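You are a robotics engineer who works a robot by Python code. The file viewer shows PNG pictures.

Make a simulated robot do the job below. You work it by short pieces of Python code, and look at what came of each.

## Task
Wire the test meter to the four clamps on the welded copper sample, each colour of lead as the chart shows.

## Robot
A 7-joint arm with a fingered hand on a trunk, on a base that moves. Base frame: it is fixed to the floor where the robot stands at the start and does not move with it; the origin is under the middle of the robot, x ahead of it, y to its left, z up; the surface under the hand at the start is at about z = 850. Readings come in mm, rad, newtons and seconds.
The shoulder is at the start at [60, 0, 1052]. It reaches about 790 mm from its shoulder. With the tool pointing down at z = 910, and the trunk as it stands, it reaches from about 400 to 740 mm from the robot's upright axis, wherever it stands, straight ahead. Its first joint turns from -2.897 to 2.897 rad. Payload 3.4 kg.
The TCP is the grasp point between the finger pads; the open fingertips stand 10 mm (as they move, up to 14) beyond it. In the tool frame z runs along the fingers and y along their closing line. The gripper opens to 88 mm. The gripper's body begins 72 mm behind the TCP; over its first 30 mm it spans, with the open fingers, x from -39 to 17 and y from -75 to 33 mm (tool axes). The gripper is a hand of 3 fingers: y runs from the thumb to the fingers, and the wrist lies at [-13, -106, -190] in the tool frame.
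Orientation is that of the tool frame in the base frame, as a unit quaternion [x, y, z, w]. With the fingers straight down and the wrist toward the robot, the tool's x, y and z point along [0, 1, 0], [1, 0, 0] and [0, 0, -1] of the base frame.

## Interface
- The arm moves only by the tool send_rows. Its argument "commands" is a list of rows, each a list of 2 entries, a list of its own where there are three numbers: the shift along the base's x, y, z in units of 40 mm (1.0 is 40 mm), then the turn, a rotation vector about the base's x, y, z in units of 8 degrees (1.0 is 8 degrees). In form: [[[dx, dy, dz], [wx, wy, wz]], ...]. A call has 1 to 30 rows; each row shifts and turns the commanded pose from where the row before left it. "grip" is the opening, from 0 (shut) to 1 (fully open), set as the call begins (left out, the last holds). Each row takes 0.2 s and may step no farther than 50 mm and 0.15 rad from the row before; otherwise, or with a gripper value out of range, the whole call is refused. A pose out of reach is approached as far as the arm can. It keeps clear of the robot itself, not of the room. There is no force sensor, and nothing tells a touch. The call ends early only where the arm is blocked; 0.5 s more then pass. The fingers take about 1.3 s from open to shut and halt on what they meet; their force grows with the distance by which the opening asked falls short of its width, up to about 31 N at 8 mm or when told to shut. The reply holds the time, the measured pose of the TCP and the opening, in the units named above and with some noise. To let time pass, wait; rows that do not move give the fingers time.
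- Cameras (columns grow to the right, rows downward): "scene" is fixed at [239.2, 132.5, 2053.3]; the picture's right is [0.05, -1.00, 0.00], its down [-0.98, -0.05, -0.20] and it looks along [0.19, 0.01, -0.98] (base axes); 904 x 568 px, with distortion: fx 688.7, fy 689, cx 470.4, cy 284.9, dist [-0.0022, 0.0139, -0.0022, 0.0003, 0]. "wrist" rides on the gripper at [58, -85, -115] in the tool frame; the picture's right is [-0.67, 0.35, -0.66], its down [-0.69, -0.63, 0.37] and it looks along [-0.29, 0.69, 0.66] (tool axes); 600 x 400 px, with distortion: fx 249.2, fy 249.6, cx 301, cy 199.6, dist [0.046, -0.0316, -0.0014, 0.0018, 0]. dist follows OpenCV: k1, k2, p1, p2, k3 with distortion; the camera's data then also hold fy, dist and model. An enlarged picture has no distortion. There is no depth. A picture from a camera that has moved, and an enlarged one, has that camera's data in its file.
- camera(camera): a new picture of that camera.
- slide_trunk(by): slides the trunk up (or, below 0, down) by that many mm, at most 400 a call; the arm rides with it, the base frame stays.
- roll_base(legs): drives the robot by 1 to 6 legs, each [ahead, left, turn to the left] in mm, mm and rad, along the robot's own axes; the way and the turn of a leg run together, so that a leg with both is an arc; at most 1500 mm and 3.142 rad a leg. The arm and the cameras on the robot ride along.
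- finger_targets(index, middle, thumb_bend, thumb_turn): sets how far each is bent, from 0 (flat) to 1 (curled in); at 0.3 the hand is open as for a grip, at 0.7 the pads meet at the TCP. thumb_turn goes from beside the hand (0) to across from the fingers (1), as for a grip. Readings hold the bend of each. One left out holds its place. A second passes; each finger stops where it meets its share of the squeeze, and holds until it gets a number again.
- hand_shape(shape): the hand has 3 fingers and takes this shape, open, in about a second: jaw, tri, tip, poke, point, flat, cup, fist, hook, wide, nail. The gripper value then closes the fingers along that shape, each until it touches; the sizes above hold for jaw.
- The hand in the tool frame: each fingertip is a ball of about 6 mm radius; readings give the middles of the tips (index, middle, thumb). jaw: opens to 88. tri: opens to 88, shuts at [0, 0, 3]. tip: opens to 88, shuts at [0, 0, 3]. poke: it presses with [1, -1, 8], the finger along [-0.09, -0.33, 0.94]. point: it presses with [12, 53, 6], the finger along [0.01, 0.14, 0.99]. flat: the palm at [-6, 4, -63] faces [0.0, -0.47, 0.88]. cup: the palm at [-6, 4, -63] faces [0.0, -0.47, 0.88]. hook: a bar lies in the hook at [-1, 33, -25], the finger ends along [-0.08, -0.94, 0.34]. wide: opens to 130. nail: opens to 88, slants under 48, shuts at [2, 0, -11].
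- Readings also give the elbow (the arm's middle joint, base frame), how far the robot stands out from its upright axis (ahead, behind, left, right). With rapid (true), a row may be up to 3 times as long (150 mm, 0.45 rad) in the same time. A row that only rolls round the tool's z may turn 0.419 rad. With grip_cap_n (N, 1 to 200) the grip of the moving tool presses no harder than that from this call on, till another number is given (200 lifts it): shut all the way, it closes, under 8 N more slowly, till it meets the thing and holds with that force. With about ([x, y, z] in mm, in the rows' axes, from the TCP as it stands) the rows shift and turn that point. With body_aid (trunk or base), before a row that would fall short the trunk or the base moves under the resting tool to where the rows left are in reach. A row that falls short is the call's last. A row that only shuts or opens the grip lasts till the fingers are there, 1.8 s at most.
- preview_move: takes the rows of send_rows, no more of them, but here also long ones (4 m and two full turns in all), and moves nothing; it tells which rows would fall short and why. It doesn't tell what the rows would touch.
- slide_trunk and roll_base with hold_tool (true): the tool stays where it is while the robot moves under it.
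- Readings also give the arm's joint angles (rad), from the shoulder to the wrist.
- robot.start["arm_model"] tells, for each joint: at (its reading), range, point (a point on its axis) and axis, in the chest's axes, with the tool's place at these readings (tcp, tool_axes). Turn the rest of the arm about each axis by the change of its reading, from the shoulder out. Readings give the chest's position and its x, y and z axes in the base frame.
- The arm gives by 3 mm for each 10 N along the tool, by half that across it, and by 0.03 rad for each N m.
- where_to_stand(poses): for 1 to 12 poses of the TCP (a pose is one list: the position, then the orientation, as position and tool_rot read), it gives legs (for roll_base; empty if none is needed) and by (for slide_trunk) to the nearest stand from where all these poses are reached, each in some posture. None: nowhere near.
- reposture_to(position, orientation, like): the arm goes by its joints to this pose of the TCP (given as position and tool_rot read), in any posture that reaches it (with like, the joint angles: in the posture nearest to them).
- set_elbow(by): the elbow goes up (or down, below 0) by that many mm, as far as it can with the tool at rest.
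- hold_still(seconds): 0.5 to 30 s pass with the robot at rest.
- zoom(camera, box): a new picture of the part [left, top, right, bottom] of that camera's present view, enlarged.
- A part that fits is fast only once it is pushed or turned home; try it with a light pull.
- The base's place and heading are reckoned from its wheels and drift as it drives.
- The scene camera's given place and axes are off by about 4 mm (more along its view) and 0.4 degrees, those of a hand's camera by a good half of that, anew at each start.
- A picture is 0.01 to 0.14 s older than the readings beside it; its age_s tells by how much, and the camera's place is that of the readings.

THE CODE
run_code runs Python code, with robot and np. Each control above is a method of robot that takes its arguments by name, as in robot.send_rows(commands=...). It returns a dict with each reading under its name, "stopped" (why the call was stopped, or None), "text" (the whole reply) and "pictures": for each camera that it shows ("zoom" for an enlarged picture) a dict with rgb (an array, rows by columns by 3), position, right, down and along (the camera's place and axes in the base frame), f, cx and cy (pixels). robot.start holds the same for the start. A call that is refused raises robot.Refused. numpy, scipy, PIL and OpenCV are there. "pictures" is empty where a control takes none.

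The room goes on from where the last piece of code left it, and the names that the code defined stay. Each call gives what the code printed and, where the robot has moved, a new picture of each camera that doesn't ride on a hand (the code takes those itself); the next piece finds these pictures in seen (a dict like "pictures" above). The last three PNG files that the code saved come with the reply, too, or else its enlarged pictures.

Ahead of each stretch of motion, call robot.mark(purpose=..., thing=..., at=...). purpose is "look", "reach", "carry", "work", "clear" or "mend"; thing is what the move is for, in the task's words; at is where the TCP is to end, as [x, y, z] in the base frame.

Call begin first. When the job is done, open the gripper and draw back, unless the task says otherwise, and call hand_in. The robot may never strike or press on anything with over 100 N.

Request:
begin()

```text
The code runs in /workdir/runs/start0.
clock: 0.0
position: [365.8, -134.4, 1113.0]
tool_rot: [0.707, 0.707, 0.001, 0.0]
width: 87.5
shape: jaw
bend: [0.3, 0.3, 0.3, 0.97]
fingertips: [[4.9, 49.1, 1.6], [-9.0, 50.3, 2.5], [-0.3, -50.1, 1.2]]
joint angles: [-0.262, -0.511, -0.648, 2.065, -0.07, 0.888, -0.387]
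elbow: [-35.9, -47.4, 1295.4]
trunk travel left (down, up): [-525.0, 65.0]
robot x, y, heading: [1.4, -0.6, -0.005]
stands out: [430.0, 245.0, 250.0, 236.0]
chest position: [0.0, -1.3, 1052.4]
chest axes: [[1.0, 0.0, 0.0008], [0.0, 1.0, -0.0003], [-0.0008, 0.0003, 1.0]]
at 0 s; pictures: scene
```

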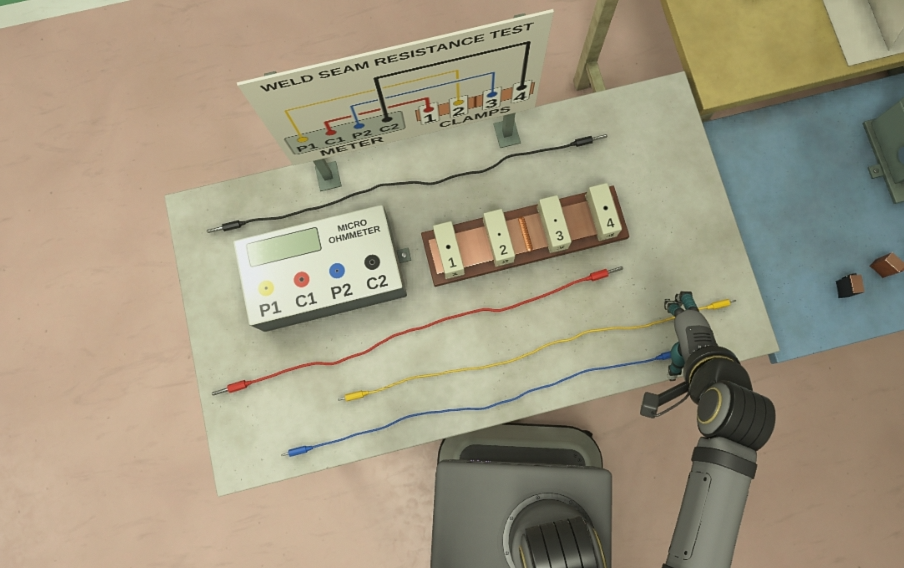

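```python
import json
print(robot.start.keys())
print(robot.start['text'])
print(robot.start['arm_model'])
from PIL import Image
def save(p,name):
    Image.fromarray(p['rgb']).save(name)
def z(box,name,cam='scene'):
    r=robot.zoom(camera=cam,box=box)
    p=r['pictures']['zoom']
    save(p,name)
    return p
pz1=z([230,0,570,190],'chart.png')
pz2=z([220,180,420,340],'meter.png')
pz3=z([410,170,650,300],'clamps.png')
print({k:v for k,v in pz1.items() if k!='rgb'},pz1['rgb'].shape)
```

```text
dict_keys(['stopped', 'text', 'clock', 'position', 'tool_rot', 'width', 'shape', 'bend', 'fingertips', 'joint angles', 'elbow', 'trunk travel left (down, up)', 'robot x, y, heading', 'stands out', 'chest position', 'chest axes', 'pictures', 'arm_model'])
clock: 0.0
position: [365.8, -134.4, 1113.0]
tool_rot: [0.707, 0.707, 0.001, 0.0]
width: 87.5
shape: jaw
bend: [0.3, 0.3, 0.3, 0.97]
fingertips: [[4.9, 49.1, 1.6], [-9.0, 50.3, 2.5], [-0.3, -50.1, 1.2]]
joint angles: [-0.262, -0.511, -0.648, 2.065, -0.07, 0.888, -0.387]
elbow: [-35.9, -47.4, 1295.4]
trunk travel left (down, up): [-525.0, 65.0]
robot x, y, heading: [1.4, -0.6, -0.005]
stands out: [430.0, 245.0, 250.0, 236.0]
chest position: [0.0, -1.3, 1052.4]
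chest axes: [[1.0, 0.0, 0.0008], [0.0, 1.0, -0.0003], [-0.0008, 0.0003, 1.0]]
{'at': [-0.26267, -0.51121, -0.64804, 2.0656, -0.07016, 0.88907, -0.38816], 'range': [[-2.86234, 2.86234], [-1.46608, 2.05949], [-2.56563, 2.56563], [0.03491, 2.56563], [-2.86234, 2.86234], [-2.00713, 2.00713], [-3.00197, 3.00197]], 'point': [[60.7, -0.3, -153.2], [60.8, -0.3, 0.3], [24.0, -10.2, 68.5], [-33.6, -47.2, 240.8], [60.4, -86.8, 266.3], [261.7, -148.9, 251.2], [303.8, -148.8, 195.3]], 'axis': [[-0.0008, 0.0003, -1.0], [-0.2596, 0.9657, 0.0005], [-0.4717, -0.1273, 0.8725], [0.3016, 0.9066, 0.2953], [0.9532, -0.2938, -0.0717], [0.3024, 0.9256, 0.2278], [0.6012, 0.0003, -0.7991]], 'slides': [False, False, False, False, False, False, False], 'tcp': [367.5, -136.1, 61.3], 'tool_axes': [[-0.0002, 1.0, 0.0003], [1.0, 0.0002, -0.0008], [-0.0008, 0.0003, -1.0]]}
{'position': array([ 239.2,  132.5, 2053.3]), 'right': array([ 0.0533, -0.9986,  0.    ]), 'down': array([-0.9794, -0.0522, -0.1951]), 'along': array([ 0.1949,  0.0104, -0.9808]), 'f': 1831.7, 'cx': 639.1, 'cy': 788.7, 'age_s': 0.08} (571, 904, 3)
at 0 s; pictures: chart.png, meter.png, clamps.png
```

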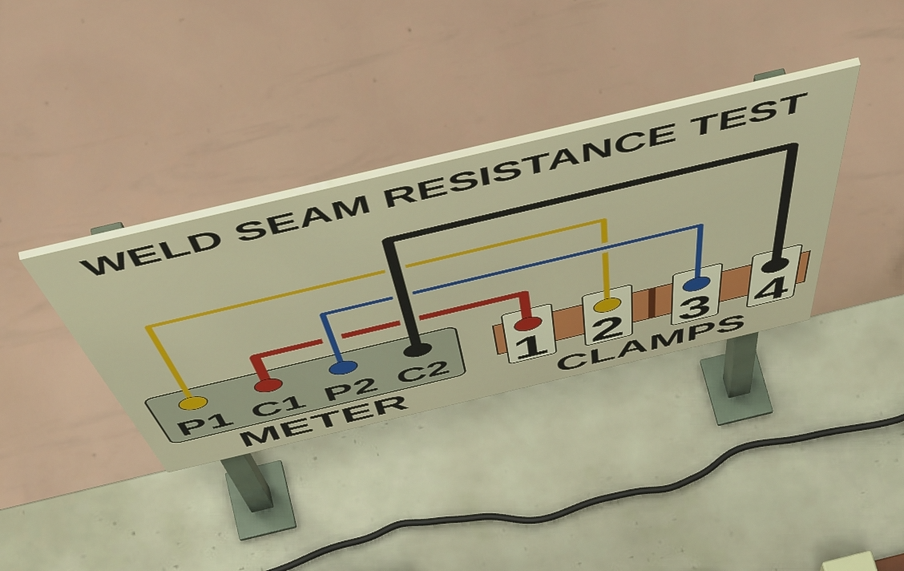

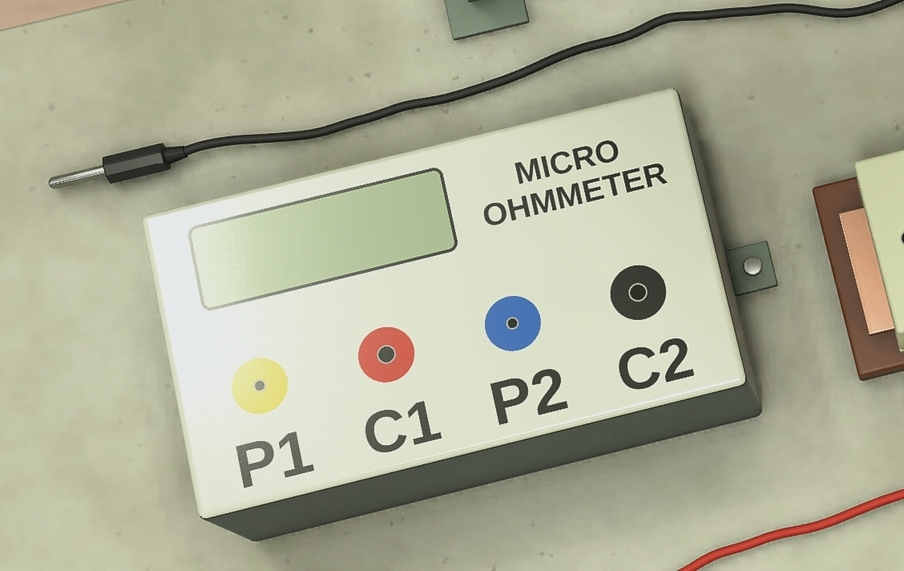

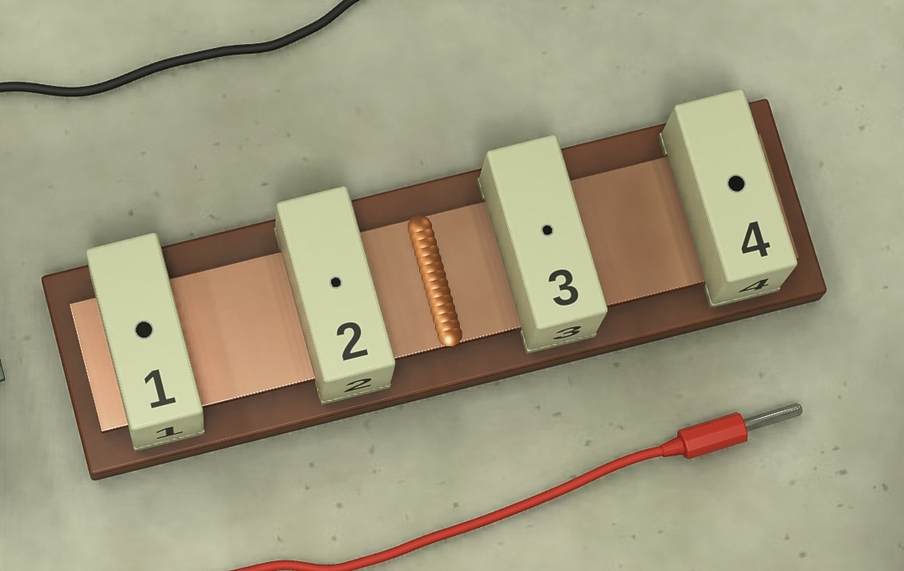

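```python
import cv2
def zc(u,v,w=150,cam='scene'):
    h=w*568/904 if cam=='scene' else w*2/3
    r=robot.zoom(camera=cam,box=[u-w/2,v-h/2,u+w/2,v+h/2])
    return r['pictures']['zoom']
P={}
for n,(u,v) in dict(kL=(228,227),kR=(588,140),rL=(232,388),rR=(603,274),yL=(352,396),yR=(720,304),bL=(296,452),bR=(665,356)).items():
    P[n]=zc(u,v,100)
    print(n,P[n]['rgb'].shape,P[n]['f'],P[n]['cx'],P[n]['cy'])
def mosaic(ims,cols):
    h=max(i.shape[0] for i in ims);w=max(i.shape[1] for i in ims)
    rows=(len(ims)+cols-1)//cols
    M=np.zeros((rows*h,cols*w,3),np.uint8)
    for k,i in enumerate(ims):
        M[(k//cols)*h:(k//cols)*h+i.shape[0],(k%cols)*w:(k%cols)*w+i.shape[1]]=i
    return M
Image.fromarray(mosaic([P[n]['rgb'] for n in ['kL','kR','rL','rR']],2)).save('a.png')
Image.fromarray(mosaic([P[n]['rgb'] for n in ['yL','yR','bL','bR']],2)).save('b.png')
w=robot.camera(camera='wrist')['pictures']['wrist']
save(w,'w.png')
print({k:v for k,v in w.items() if k!='rgb'})
print({k:v for k,v in robot.start['pictures']['scene'].items() if k!='rgb'})
```

```text
kL (571, 904, 3) 6221.3 2641.7 806.3
kR (571, 904, 3) 6226.5 -610.3 1592.5
rL (571, 904, 3) 6216.1 2605.6 -647.8
rR (571, 904, 3) 6226.5 -747.0 383.0
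yL (571, 904, 3) 6211.0 1520.9 -718.3
yR (571, 904, 3) 6226.5 -1804.3 110.7
bL (571, 904, 3) 6211.0 2027.1 -1224.8
bR (571, 904, 3) 6221.3 -1306.3 -358.5
{'position': array([ 281.1,  -76.9, 1226.6]), 'right': array([ 0.3486, -0.6706,  0.6548]), 'down': array([-0.6296, -0.685 , -0.3664]), 'along': array([ 0.6943, -0.2845, -0.661 ]), 'f': 249.2, 'cx': 301.0, 'cy': 199.6, 'fy': 249.6, 'dist': array([ 0.046 , -0.0316, -0.0014,  0.0018,  0.    ]), 'model': 'radial', 'age_s': 0.042}
{'position': array([ 239.2,  132.5, 2053.3]), 'right': array([ 0.0533, -0.9986,  0.    ]), 'down': array([-0.9794, -0.0522, -0.1951]), 'along': array([ 0.1949,  0.0104, -0.9808]), 'f': 688.7, 'cx': 470.4, 'cy': 284.9, 'fy': 689.0, 'dist': array([-0.0022,  0.0139, -0.0022,  0.0003,  0.    ]), 'model': 'radial', 'age_s': 0.08}
at 0 s; pictures: a.png, b.png, w.png
```

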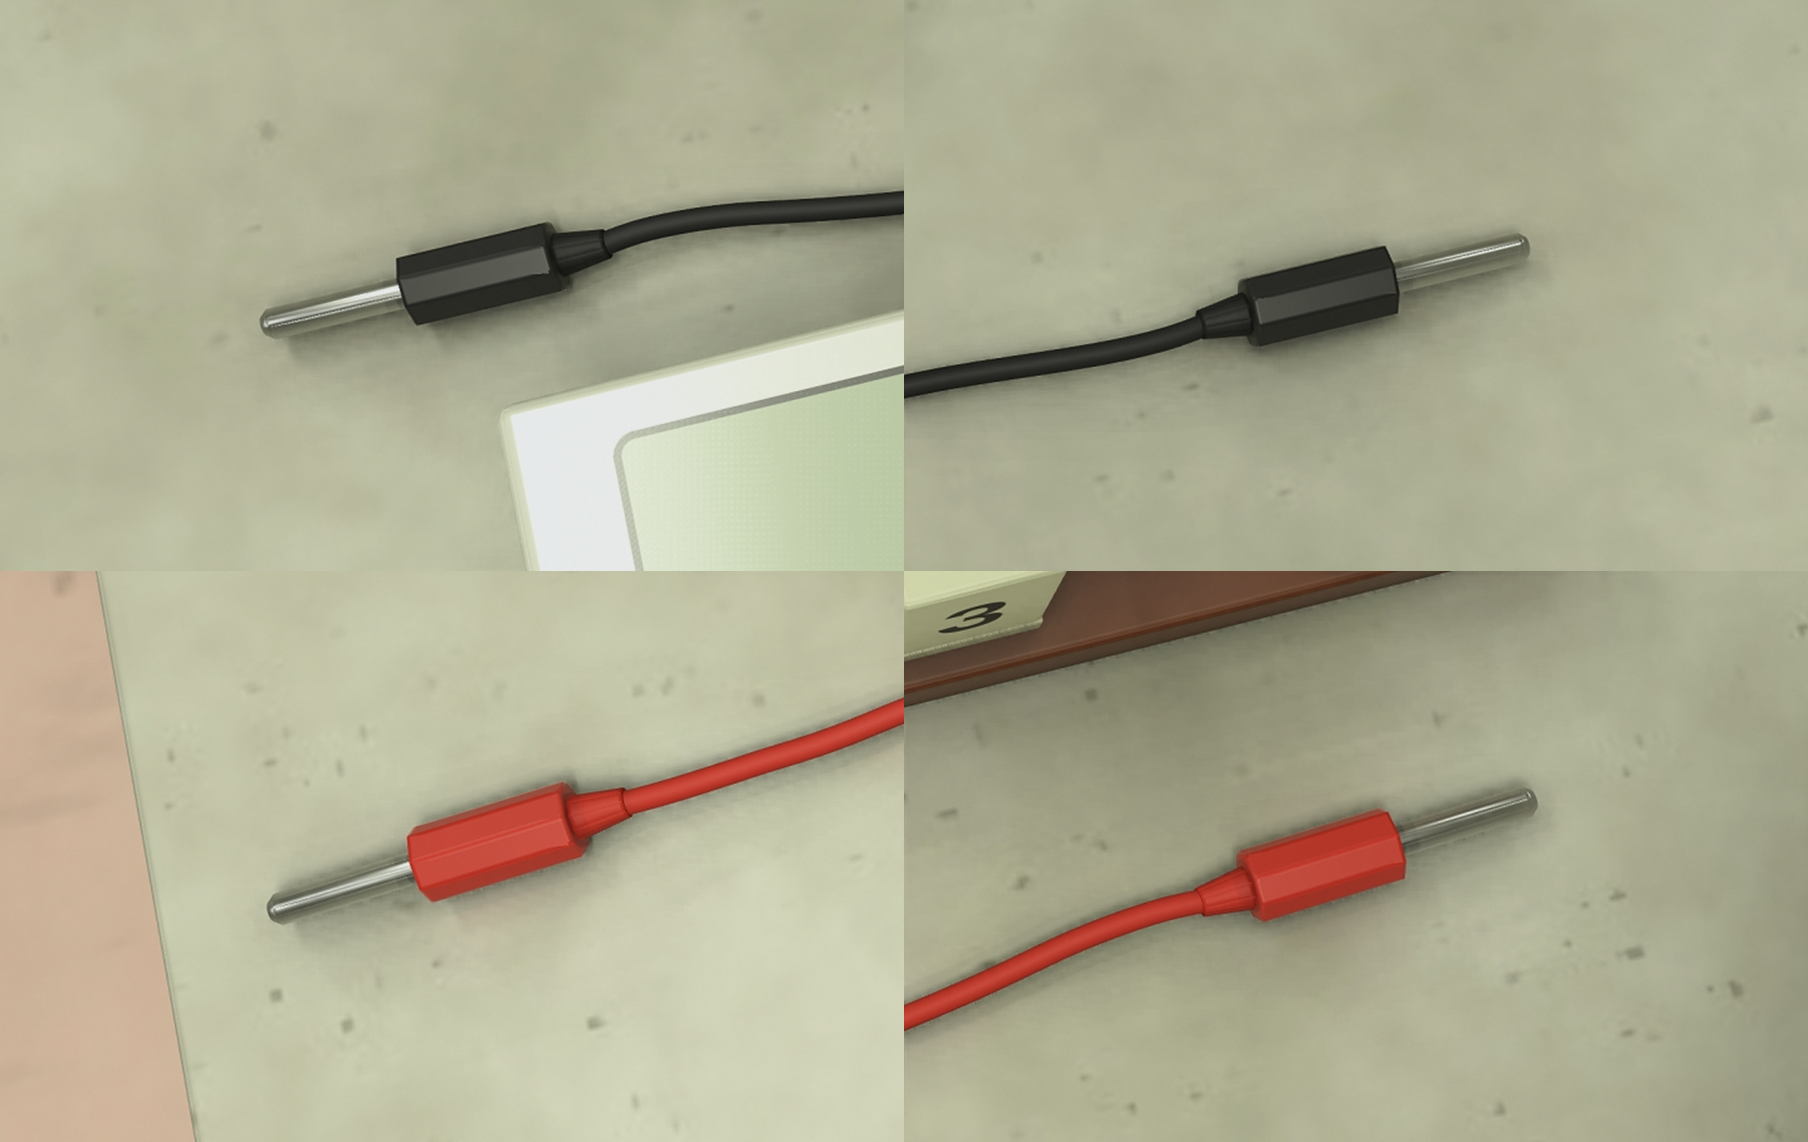

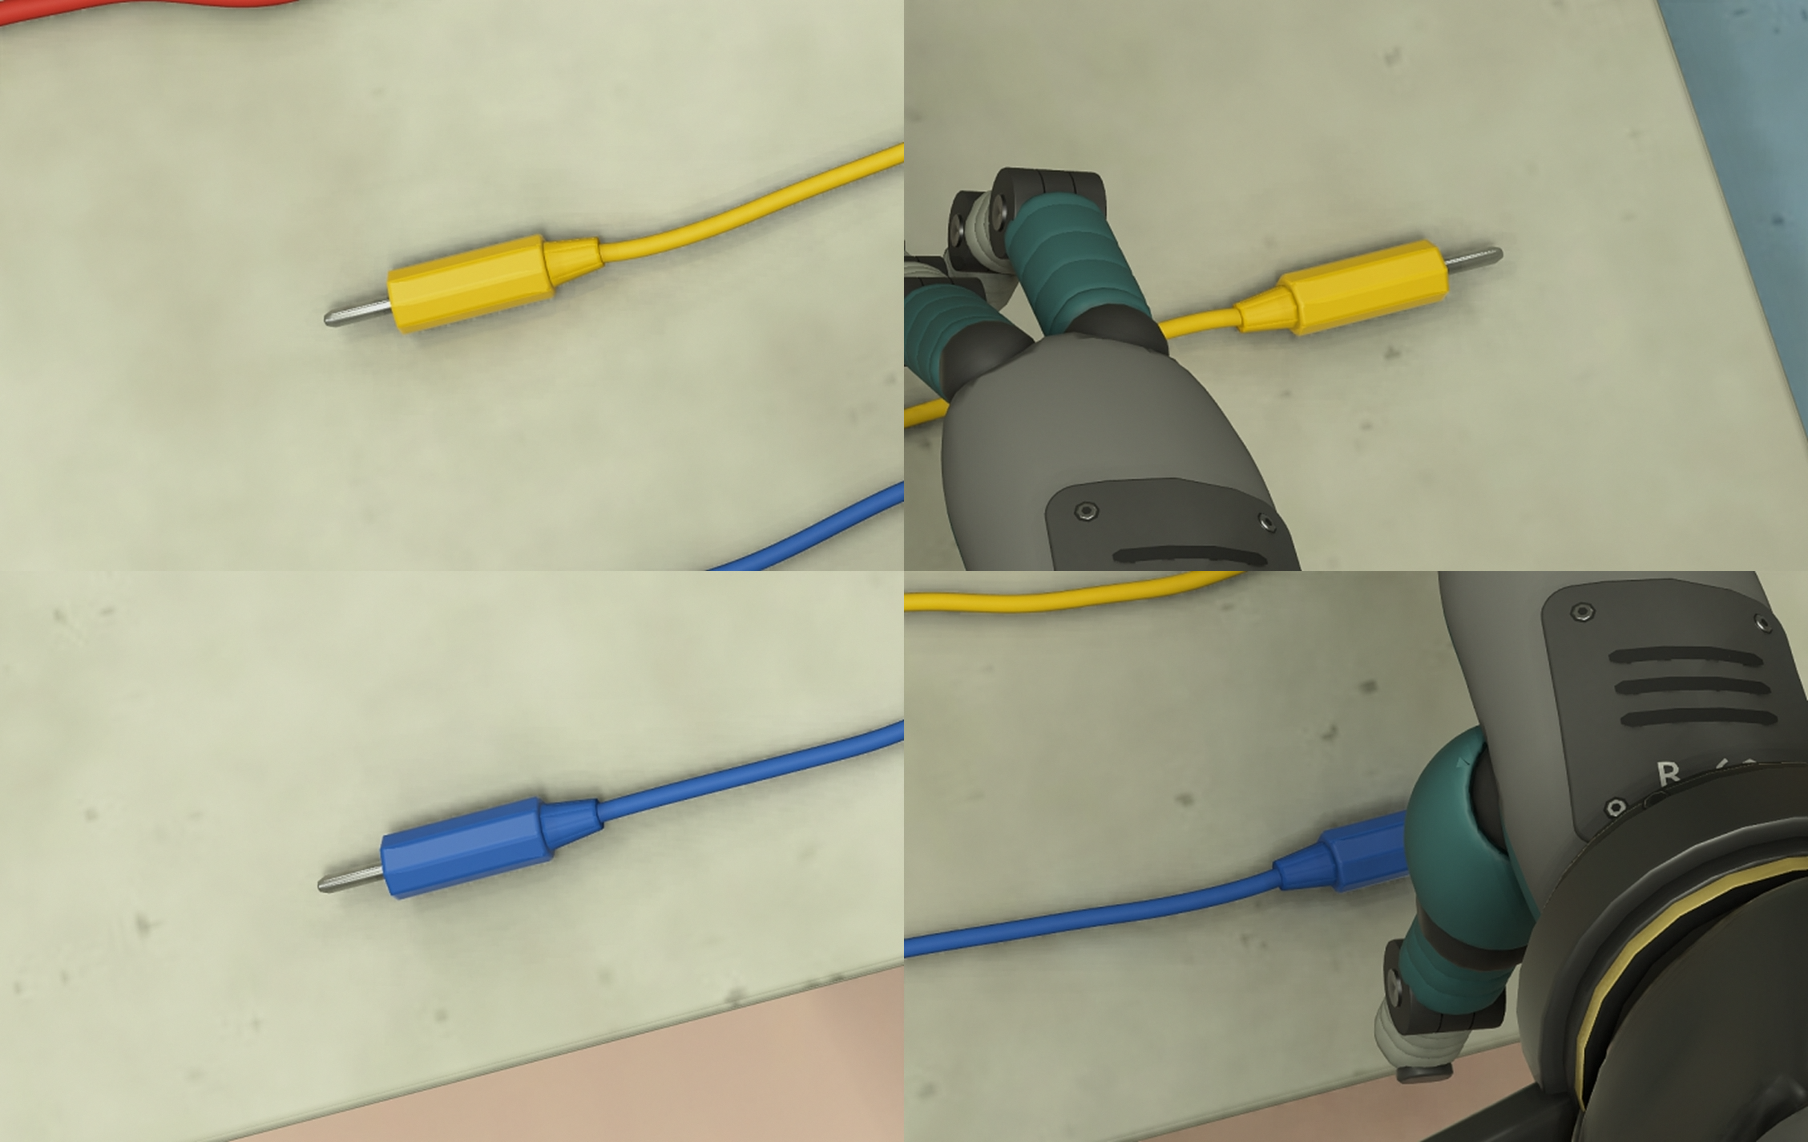

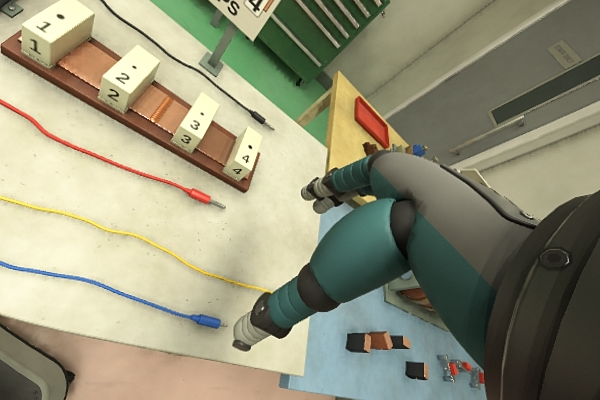

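```python
from scipy.spatial.transform import Rotation as Rot
np.set_printoptions(precision=2,suppress=True,linewidth=150)
def ray(p,u,v):
    if 'dist' in p and p['dist'] is not None:
        K=np.array([[p['f'],0,p['cx']],[0,p.get('fy',p['f']),p['cy']],[0,0,1]])
        x,y=cv2.undistortPoints(np.array([[[u,v]]],float),K,np.array(p['dist']))[0,0]
    else:
        x=(u-p['cx'])/p['f'];y=(v-p['cy'])/p['f']
    d=x*p['right']+y*p['down']+p['along']
    return np.array(p['position'],float),d/np.linalg.norm(d)
def onz(p,u,v,z):
    o,d=ray(p,u,v);return o+d*(z-o[2])/d[2]
def proj(p,X):
    X=np.asarray(X,float)-p['position']
    c=np.array([X@p['right'],X@p['down'],X@p['along']])
    if 'dist' in p and p['dist'] is not None:
        K=np.array([[p['f'],0,p['cx']],[0,p.get('fy',p['f']),p['cy']],[0,0,1]])
        return cv2.projectPoints(c.reshape(1,3),np.zeros(3),np.zeros(3),K,np.array(p['dist']))[0][0,0]
    return np.array([c[0]/c[2]*p['f']+p['cx'],c[1]/c[2]*p['f']+p['cy']])
def tri(rays):
    A=np.zeros((3,3));b=np.zeros(3)
    for o,d in rays:
        M=np.eye(3)-np.outer(d,d);A+=M;b+=M@o
    X=np.linalg.solve(A,b)
    return X,[np.linalg.norm((np.eye(3)-np.outer(d,d))@(X-o)) for o,d in rays]
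W0={}
W0['a']=z([0,0,150,100],'wa.png','wrist')
W0['b']=z([140,85,290,185],'wb.png','wrist')
W0['c']=z([130,175,280,345],'wc.png','wrist')
for k in W0: print(W0[k]['rgb'].shape,W0[k]['f'])
```

```text
(396, 600, 3) 818.5
(396, 600, 3) 996.8
(396, 600, 3) 585.5
at 0 s; pictures: wa.png, wb.png, wc.png
```

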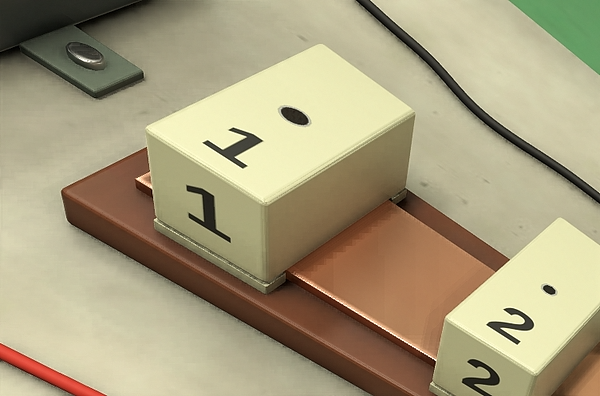

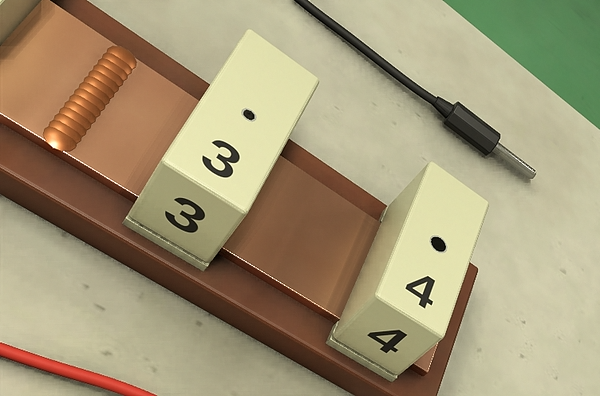

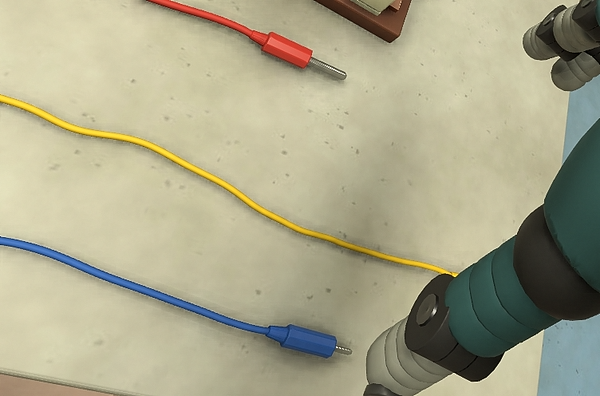

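```python
def blob(p,u,v,r=14,dark=True,thr=None):
    g=cv2.cvtColor(p['rgb'],cv2.COLOR_RGB2GRAY).astype(float)
    u0,v0=int(u-r),int(v-r)
    s=g[v0:v0+2*r+1,u0:u0+2*r+1]
    t=thr if thr else (s.min()+np.percentile(s,80))/2
    m=(s<t).astype(np.uint8)
    n,l=cv2.connectedComponents(m)
    k=l[r,r]
    ys,xs=np.nonzero(l==k)
    return xs.mean()+u0,ys.mean()+v0,2*np.sqrt(len(xs)/np.pi)
pairs={'c1':((143,329),('a',294,115)),'c2':((335,282),('a',549,290)),'c3':((547,230),('b',249,114)),'c4':((736,183),('b',438,244))}
for k,((u,v),(w,a,b)) in pairs.items():
    s=blob(pz3,u,v);t=blob(W0[w],a,b,20)
    X,e=tri([ray(pz3,*s[:2]),ray(W0[w],*t[:2])])
    print(k,X,e,s[2]*np.linalg.norm(X-pz3['position'])/pz3['f'])
print('kR tip',tri([ray(P['kR'],1529-904,245),ray(W0['b'],535,176)]))
print('rR tip',tri([ray(P['rR'],1536-904,799-571),ray(W0['c'],346,77)]))
print('rR boot',tri([ray(P['rR'],1200-904,903-571),ray(W0['c'],251,34)]))
print('bR boot',tri([ray(P['bR'],1277-904,876-571),ray(W0['c'],268,332)]))
print('screw',tri([ray(pz2,752,266),ray(W0['a'],85,54)]))
plugpx=dict(kL=((260,325),(407,291),(560,256),(608,244)),kR=((1529-904,245),(1393-904,279),(1247-904,314),(1200-904,325)),
 rL=((267,912-571),(418,866-571),(578,818-571),(628,802-571)),rR=((1536-904,799-571),(1400-904,843-571),(1250-904,887-571),(1200-904,903-571)),
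 yL=((324,321),(394,302),(547,264),(601,251)),yR=((1503-904,253),(1443-904,268),(1290-904,306),(1238-904,318)),
 bL=((318,887-571),(388,868-571),(545,827-571),(601,813-571)))
for k,pp in plugpx.items():
    Q=[onz(P[k],u,v,857) for u,v in pp]
    print(k,*Q,[round(np.linalg.norm(Q[i+1]-Q[i]),1) for i in range(3)],np.degrees(np.arctan2(*(Q[0]-Q[3])[1::-1])))
for k,(u,v) in dict(P1=(259,385),C1=(386,354),P2=(512,323),C2=(638,292)).items():
    print(k,onz(pz2,u,v,900),onz(pz2,u,v,930))
```

```text
c1 [529.   186.14 915.22] [np.float64(0.28625072986818056), np.float64(0.2862507298682242)] 7.339274839668176
c2 [555.72 100.79 914.62] [np.float64(0.7174307257964577), np.float64(0.717430725796357)] 4.453496737312869
c3 [585.83   5.9  913.39] [np.float64(1.0686110785002743), np.float64(1.0686110785003105)] 4.452724274407176
c4 [613.33 -79.99 911.72] [np.float64(1.2232173371324047), np.float64(1.2232173371324362)] 7.466804163728578
kR tip (array([771.04, -91.42, 856.87]), [np.float64(0.9664363028280749), np.float64(0.9664363028281387)])
rR tip (array([ 521.73, -122.43,  858.25]), [np.float64(1.5604948949758812), np.float64(1.5604948949758999)])
rR boot (array([496.47, -56.85, 860.8 ]), [np.float64(1.3443491220098094), np.float64(1.3443491220098642)])
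bR boot (array([ 366.24, -186.4 ,  840.98]), [np.float64(1.4727766074963933), np.float64(1.4727766074964963)])
screw (array([524.78, 266.13, 859.75]), [np.float64(0.04334930027554065), np.float64(0.04334930027559368)])
kL [549.22 623.97 857.  ] [557.77 595.6  857.  ] [566.6 566.  857. ] [569.58 556.73 857.  ] [np.float64(29.6), np.float64(30.9), np.float64(9.7)] 106.84545203405739
kR [771.25 -92.36 857.  ] [762.36 -64.7  857.  ] [753.16 -35.07 857.  ] [750.26 -25.54 857.  ] [np.float64(29.1), np.float64(31.0), np.float64(10.0)] -72.55846789638919
rL [261.73 579.16 857.  ] [271.87 551.53 857.  ] [282.52 522.16 857.  ] [286.04 512.98 857.  ] [np.float64(29.4), np.float64(31.2), np.float64(9.8)] 110.17147472883318
rR [ 522.46 -124.26  857.  ] [512.17 -97.65 857.  ] [501.75 -68.37 857.  ] [498.02 -58.63 857.  ] [np.float64(28.5), np.float64(31.1), np.float64(10.4)] -69.57173494498551
yL [263.69 361.62 857.  ] [267.95 348.65 857.  ] [276.62 320.2  857.  ] [279.61 310.13 857.  ] [np.float64(13.7), np.float64(29.7), np.float64(10.5)] 107.18387777139881
yR [ 473.65 -324.32  857.  ] [ 470.05 -312.58  857.  ] [ 460.94 -282.68  857.  ] [ 458.03 -272.54  857.  ] [np.float64(12.3), np.float64(31.3), np.float64(10.6)] -73.2124444242678
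bL [166.28 448.94 857.  ] [170.42 436.22 857.  ] [179.43 407.61 857.  ] [182.54 397.37 857.  ] [np.float64(13.4), np.float64(30.0), np.float64(10.7)] 107.4994121729085
P1 [444.12 492.96 900.  ] [438.79 483.59 930.  ]
C1 [462.45 433.82 900.  ] [456.64 425.98 930.  ]
P2 [480.84 374.85 900.  ] [474.56 368.55 930.  ]
C2 [499.33 315.59 900.  ] [492.56 310.83 930.  ]
at 0 s; pictures: none, as the robot has not moved
```

```python
am=robot.start['arm_model']
q0=np.array(am['at']);RNG=np.array(am['range']);PT=np.array(am['point']);AX=np.array(am['axis']);AX/=np.linalg.norm(AX,axis=1)[:,None]
T0=np.array(am['tcp']);R0=np.array(am['tool_axes']).T
def fk(q,allj=False):
    R=np.eye(3);t=np.zeros(3);pts=[];axs=[]
    for i in range(7):
        p=R@PT[i]+t;a=R@AX[i];pts.append(p);axs.append(a)
        Ri=Rot.from_rotvec(a*(q[i]-q0[i])).as_matrix()
        R=Ri@R;t=Ri@(t-p)+p
    if allj: return R@T0+t,R@R0,np.array(pts),np.array(axs)
    return R@T0+t,R@R0
p,R,pts,axs=fk(np.zeros(7),True);print(p,R,pts,axs,sep='\n')
S=robot.start['pictures']['scene']
for n,(u,v) in dict(FL=(218,495),FR=(778,350),BR=(684,72),BL=(165,196),foot1=(328,177),foot2=(508,136)).items(): print(n,onz(S,u,v,850))
for zz in (1050,1100,1150): print('board top',zz,onz(S,238,82,zz),onz(S,553,11,zz))
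for zz in (300,600,800,900): print('trunk',zz,onz(S,438,462,zz),onz(S,611,471,zz),onz(S,520,425,zz))
z([400,400,640,568],'t.png')
# meter corners top & bottom
for zz in (905,915,925,935): print(zz,onz(pz2,201,517,zz),onz(pz2,746,383,zz),onz(pz2,144,216,zz),onz(pz2,678,88,zz))
print(onz(pz2,254,541,850),onz(pz2,762,413,850))
```

```text
[ 91.05  12.12 786.59]
[[ 0.  -0.8  0.6]
 [ 1.  -0.  -0. ]
 [ 0.   0.6  0.8]]
[[  60.7    -0.3  -153.2 ]
 [  60.81   -0.3     0.3 ]
 [  60.95   -0.29   78.42]
 [  95.33   -0.39  260.61]
 [  61.16   -0.44  360.04]
 [  61.26   -0.56  571.24]
 [  61.3    -0.49  641.22]]
[[-0.  0. -1.]
 [ 0.  1.  0.]
 [ 0. -0.  1.]
 [-0.  1.  0.]
 [ 0. -0.  1.]
 [-0.  1.  0.]
 [ 0. -0.  1.]]
FL [ 95.55 549.96 850.  ]
FR [ 390.57 -397.92  850.  ]
BR [ 909.84 -236.94  850.  ]
BL [613.29 711.39 850.  ]
foot1 [665.98 417.36 850.  ]
foot2 [763.7   90.47 850.  ]
board top 1050 [ 743.92  526.17 1050.  ] [ 893.88   34.33 1050.  ]
board top 1100 [ 718.76  506.55 1100.  ] [ 861.26   39.22 1100.  ]
board top 1150 [ 693.61  486.93 1150.  ] [ 828.63   44.11 1150.  ]
trunk 300 [137.48 207.35 300.  ] [ 138.62 -219.98  300.  ] [238.01   8.46 300.  ]
trunk 600 [154.88 194.54 600.  ] [ 155.83 -159.67  600.  ] [238.21  29.68 600.  ]
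trunk 800 [166.49 186.   800.  ] [ 167.3  -119.46  800.  ] [238.35  43.83 800.  ]
trunk 900 [172.29 181.74 900.  ] [173.04 -99.36 900.  ] [238.42  50.91 900.  ]
905 [378.69 511.66 905.  ] [456.57 259.8  905.  ] [523.05 556.1  905.  ] [601.14 303.58 905.  ]
915 [377.47 508.36 915.  ] [454.68 258.7  915.  ] [520.58 552.42 915.  ] [597.99 302.09 915.  ]
925 [376.26 505.06 925.  ] [452.78 257.59 925.  ] [518.1  548.73 925.  ] [594.84 300.6  925.  ]
935 [375.04 501.75 935.  ] [450.89 256.48 935.  ] [515.63 545.04 935.  ] [591.69 299.11 935.  ]
[374.89 502.35 850.  ] [452.22 256.84 850.  ]
at 0 s; pictures: t.png
```

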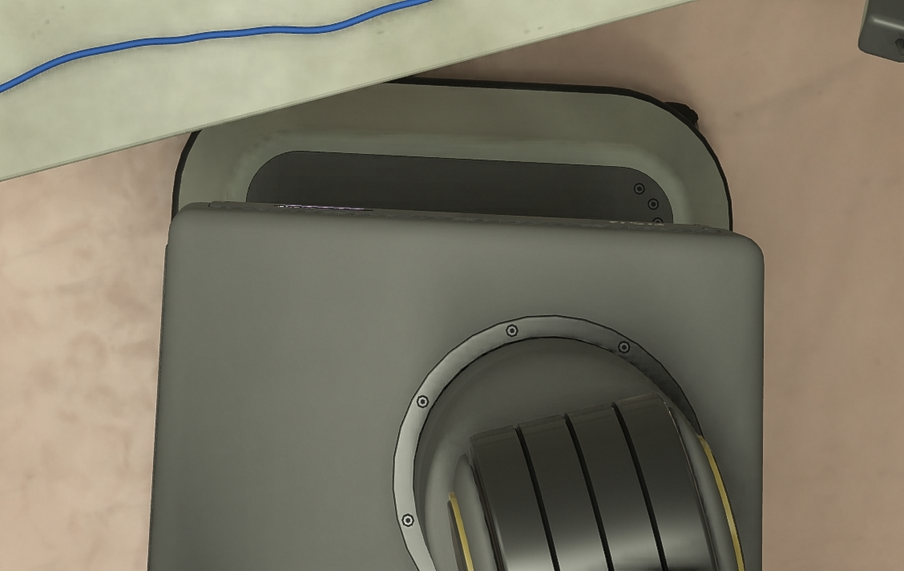

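```python
rs=[robot.camera(camera='wrist') for i in range(6)]
print(rs[0].keys())
for r in rs: print(r.get('position'),r.get('tool_rot'),r.get('joint angles'),r['pictures']['wrist']['position'],np.round(r['pictures']['wrist']['along'],4).tolist(),r.get('clock'))
Z=np.array([0,0,1.])
def hd(deg): return np.array([np.cos(np.radians(deg)),np.sin(np.radians(deg)),0])
def Rpick(yaw,s,th):
    a=hd(yaw);t=np.radians(th)
    zt=-Z*np.cos(t)+a*np.sin(t);xt=s*(a*np.cos(t)+Z*np.sin(t))
    return np.column_stack([xt,np.cross(zt,xt),zt])
def Rins(yaw,s,th):
    d=hd(yaw);t=np.radians(th)
    zt=d*np.cos(t)-Z*np.sin(t);xt=s*(-Z*np.cos(t)-d*np.sin(t))
    return np.column_stack([xt,np.cross(zt,xt),zt])
cur=[np.array(robot.start['position']),Rot.from_quat(robot.start['tool_rot']).as_matrix()]
def rows_between(poses,start):
    rows=[];p,R=start
    for p2,R2 in poses:
        rows.append([list(map(float,(np.array(p2)-p)/40)),list(map(float,Rot.from_matrix(R2@R.T).as_rotvec()/np.radians(8)))])
        p,R=np.array(p2,float),R2
    return rows
def preview(poses):
    r=robot.preview_move(commands=rows_between(poses,cur));print(r['text']);return r
r=preview([([507,-83,920],Rpick(-69.6,-1,10)),([507,-83,862],Rpick(-69.6,-1,10)),([507,-83,960],Rpick(-69.6,-1,10)),([529,186,990],Rins(75,-1,10)),([529,186,930],Rins(75,-1,10))])
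print(r.keys())
```

```text
dict_keys(['stopped', 'text', 'taken', 'pictures'])
None None None [ 281.1  -76.9 1226.6] [0.6943, -0.2845, -0.661] None
None None None [ 281.1  -76.9 1226.6] [0.6943, -0.2845, -0.661] None
None None None [ 281.1  -76.9 1226.6] [0.6943, -0.2845, -0.661] None
None None None [ 281.1  -76.9 1226.6] [0.6943, -0.2845, -0.661] None
None None None [ 281.1  -76.9 1226.6] [0.6943, -0.2845, -0.661] None
None None None [ 281.1  -76.9 1226.6] [0.6943, -0.2845, -0.661] None
every row is in reach
fingertips at the last pose, as now bent (base frame): [[578.0, 175.0, 935.0], [578.0, 173.0, 921.0], [482.0, 198.0, 930.0]]
dict_keys(['stopped', 'text', 'every row is in reach', 'fingertips at the last pose, as now bent (base frame)', 'pictures'])
at 0 s; pictures: scene
```

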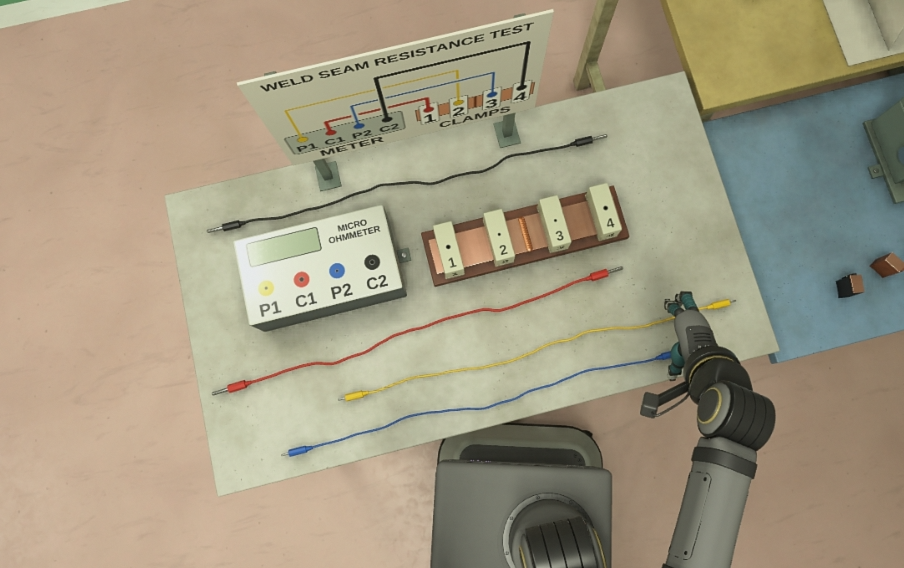

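```python
holepx=dict(P1=(266,288),C1=(302,279),P2=(337,270),C2=(372,262),c1=(448,246),c2=(499,234),c3=(555,220),c4=(605,208))
HS={};HP={}
for k,(u,v) in holepx.items():
    HP[k]=zc(u,v,100)
ims=[]
for k in HP:
    p=HP[k];g=p['rgb'][285-110:285+110,452-110:452+110];ims.append(cv2.resize(g,None,fx=2,fy=2,interpolation=cv2.INTER_CUBIC))
Image.fromarray(mosaic(ims,4)).save('a.png')
ims=[zc(255,325,100,'wrist')['rgb'],zc(325,190,100,'wrist')['rgb'],zc(685,305,70)['rgb'][85:481,150:750],zc(668,385,90)['rgb'][85:481,150:750]]
Image.fromarray(mosaic(ims,2)).save('b.png')
WS={}
for k,(u,v) in dict(c1=(58,34),c2=(135,68),c3=(202,114),c4=(249,146),rR=(205,198),bR=(207,321),kR=(262,120)).items():
    WS[k]=zc(u,v,100,'wrist')
Image.fromarray(mosaic([WS[k]['rgb'] for k in WS],3)).save('c.png')
```

```text
at 0 s; pictures: a.png, b.png, c.png
```

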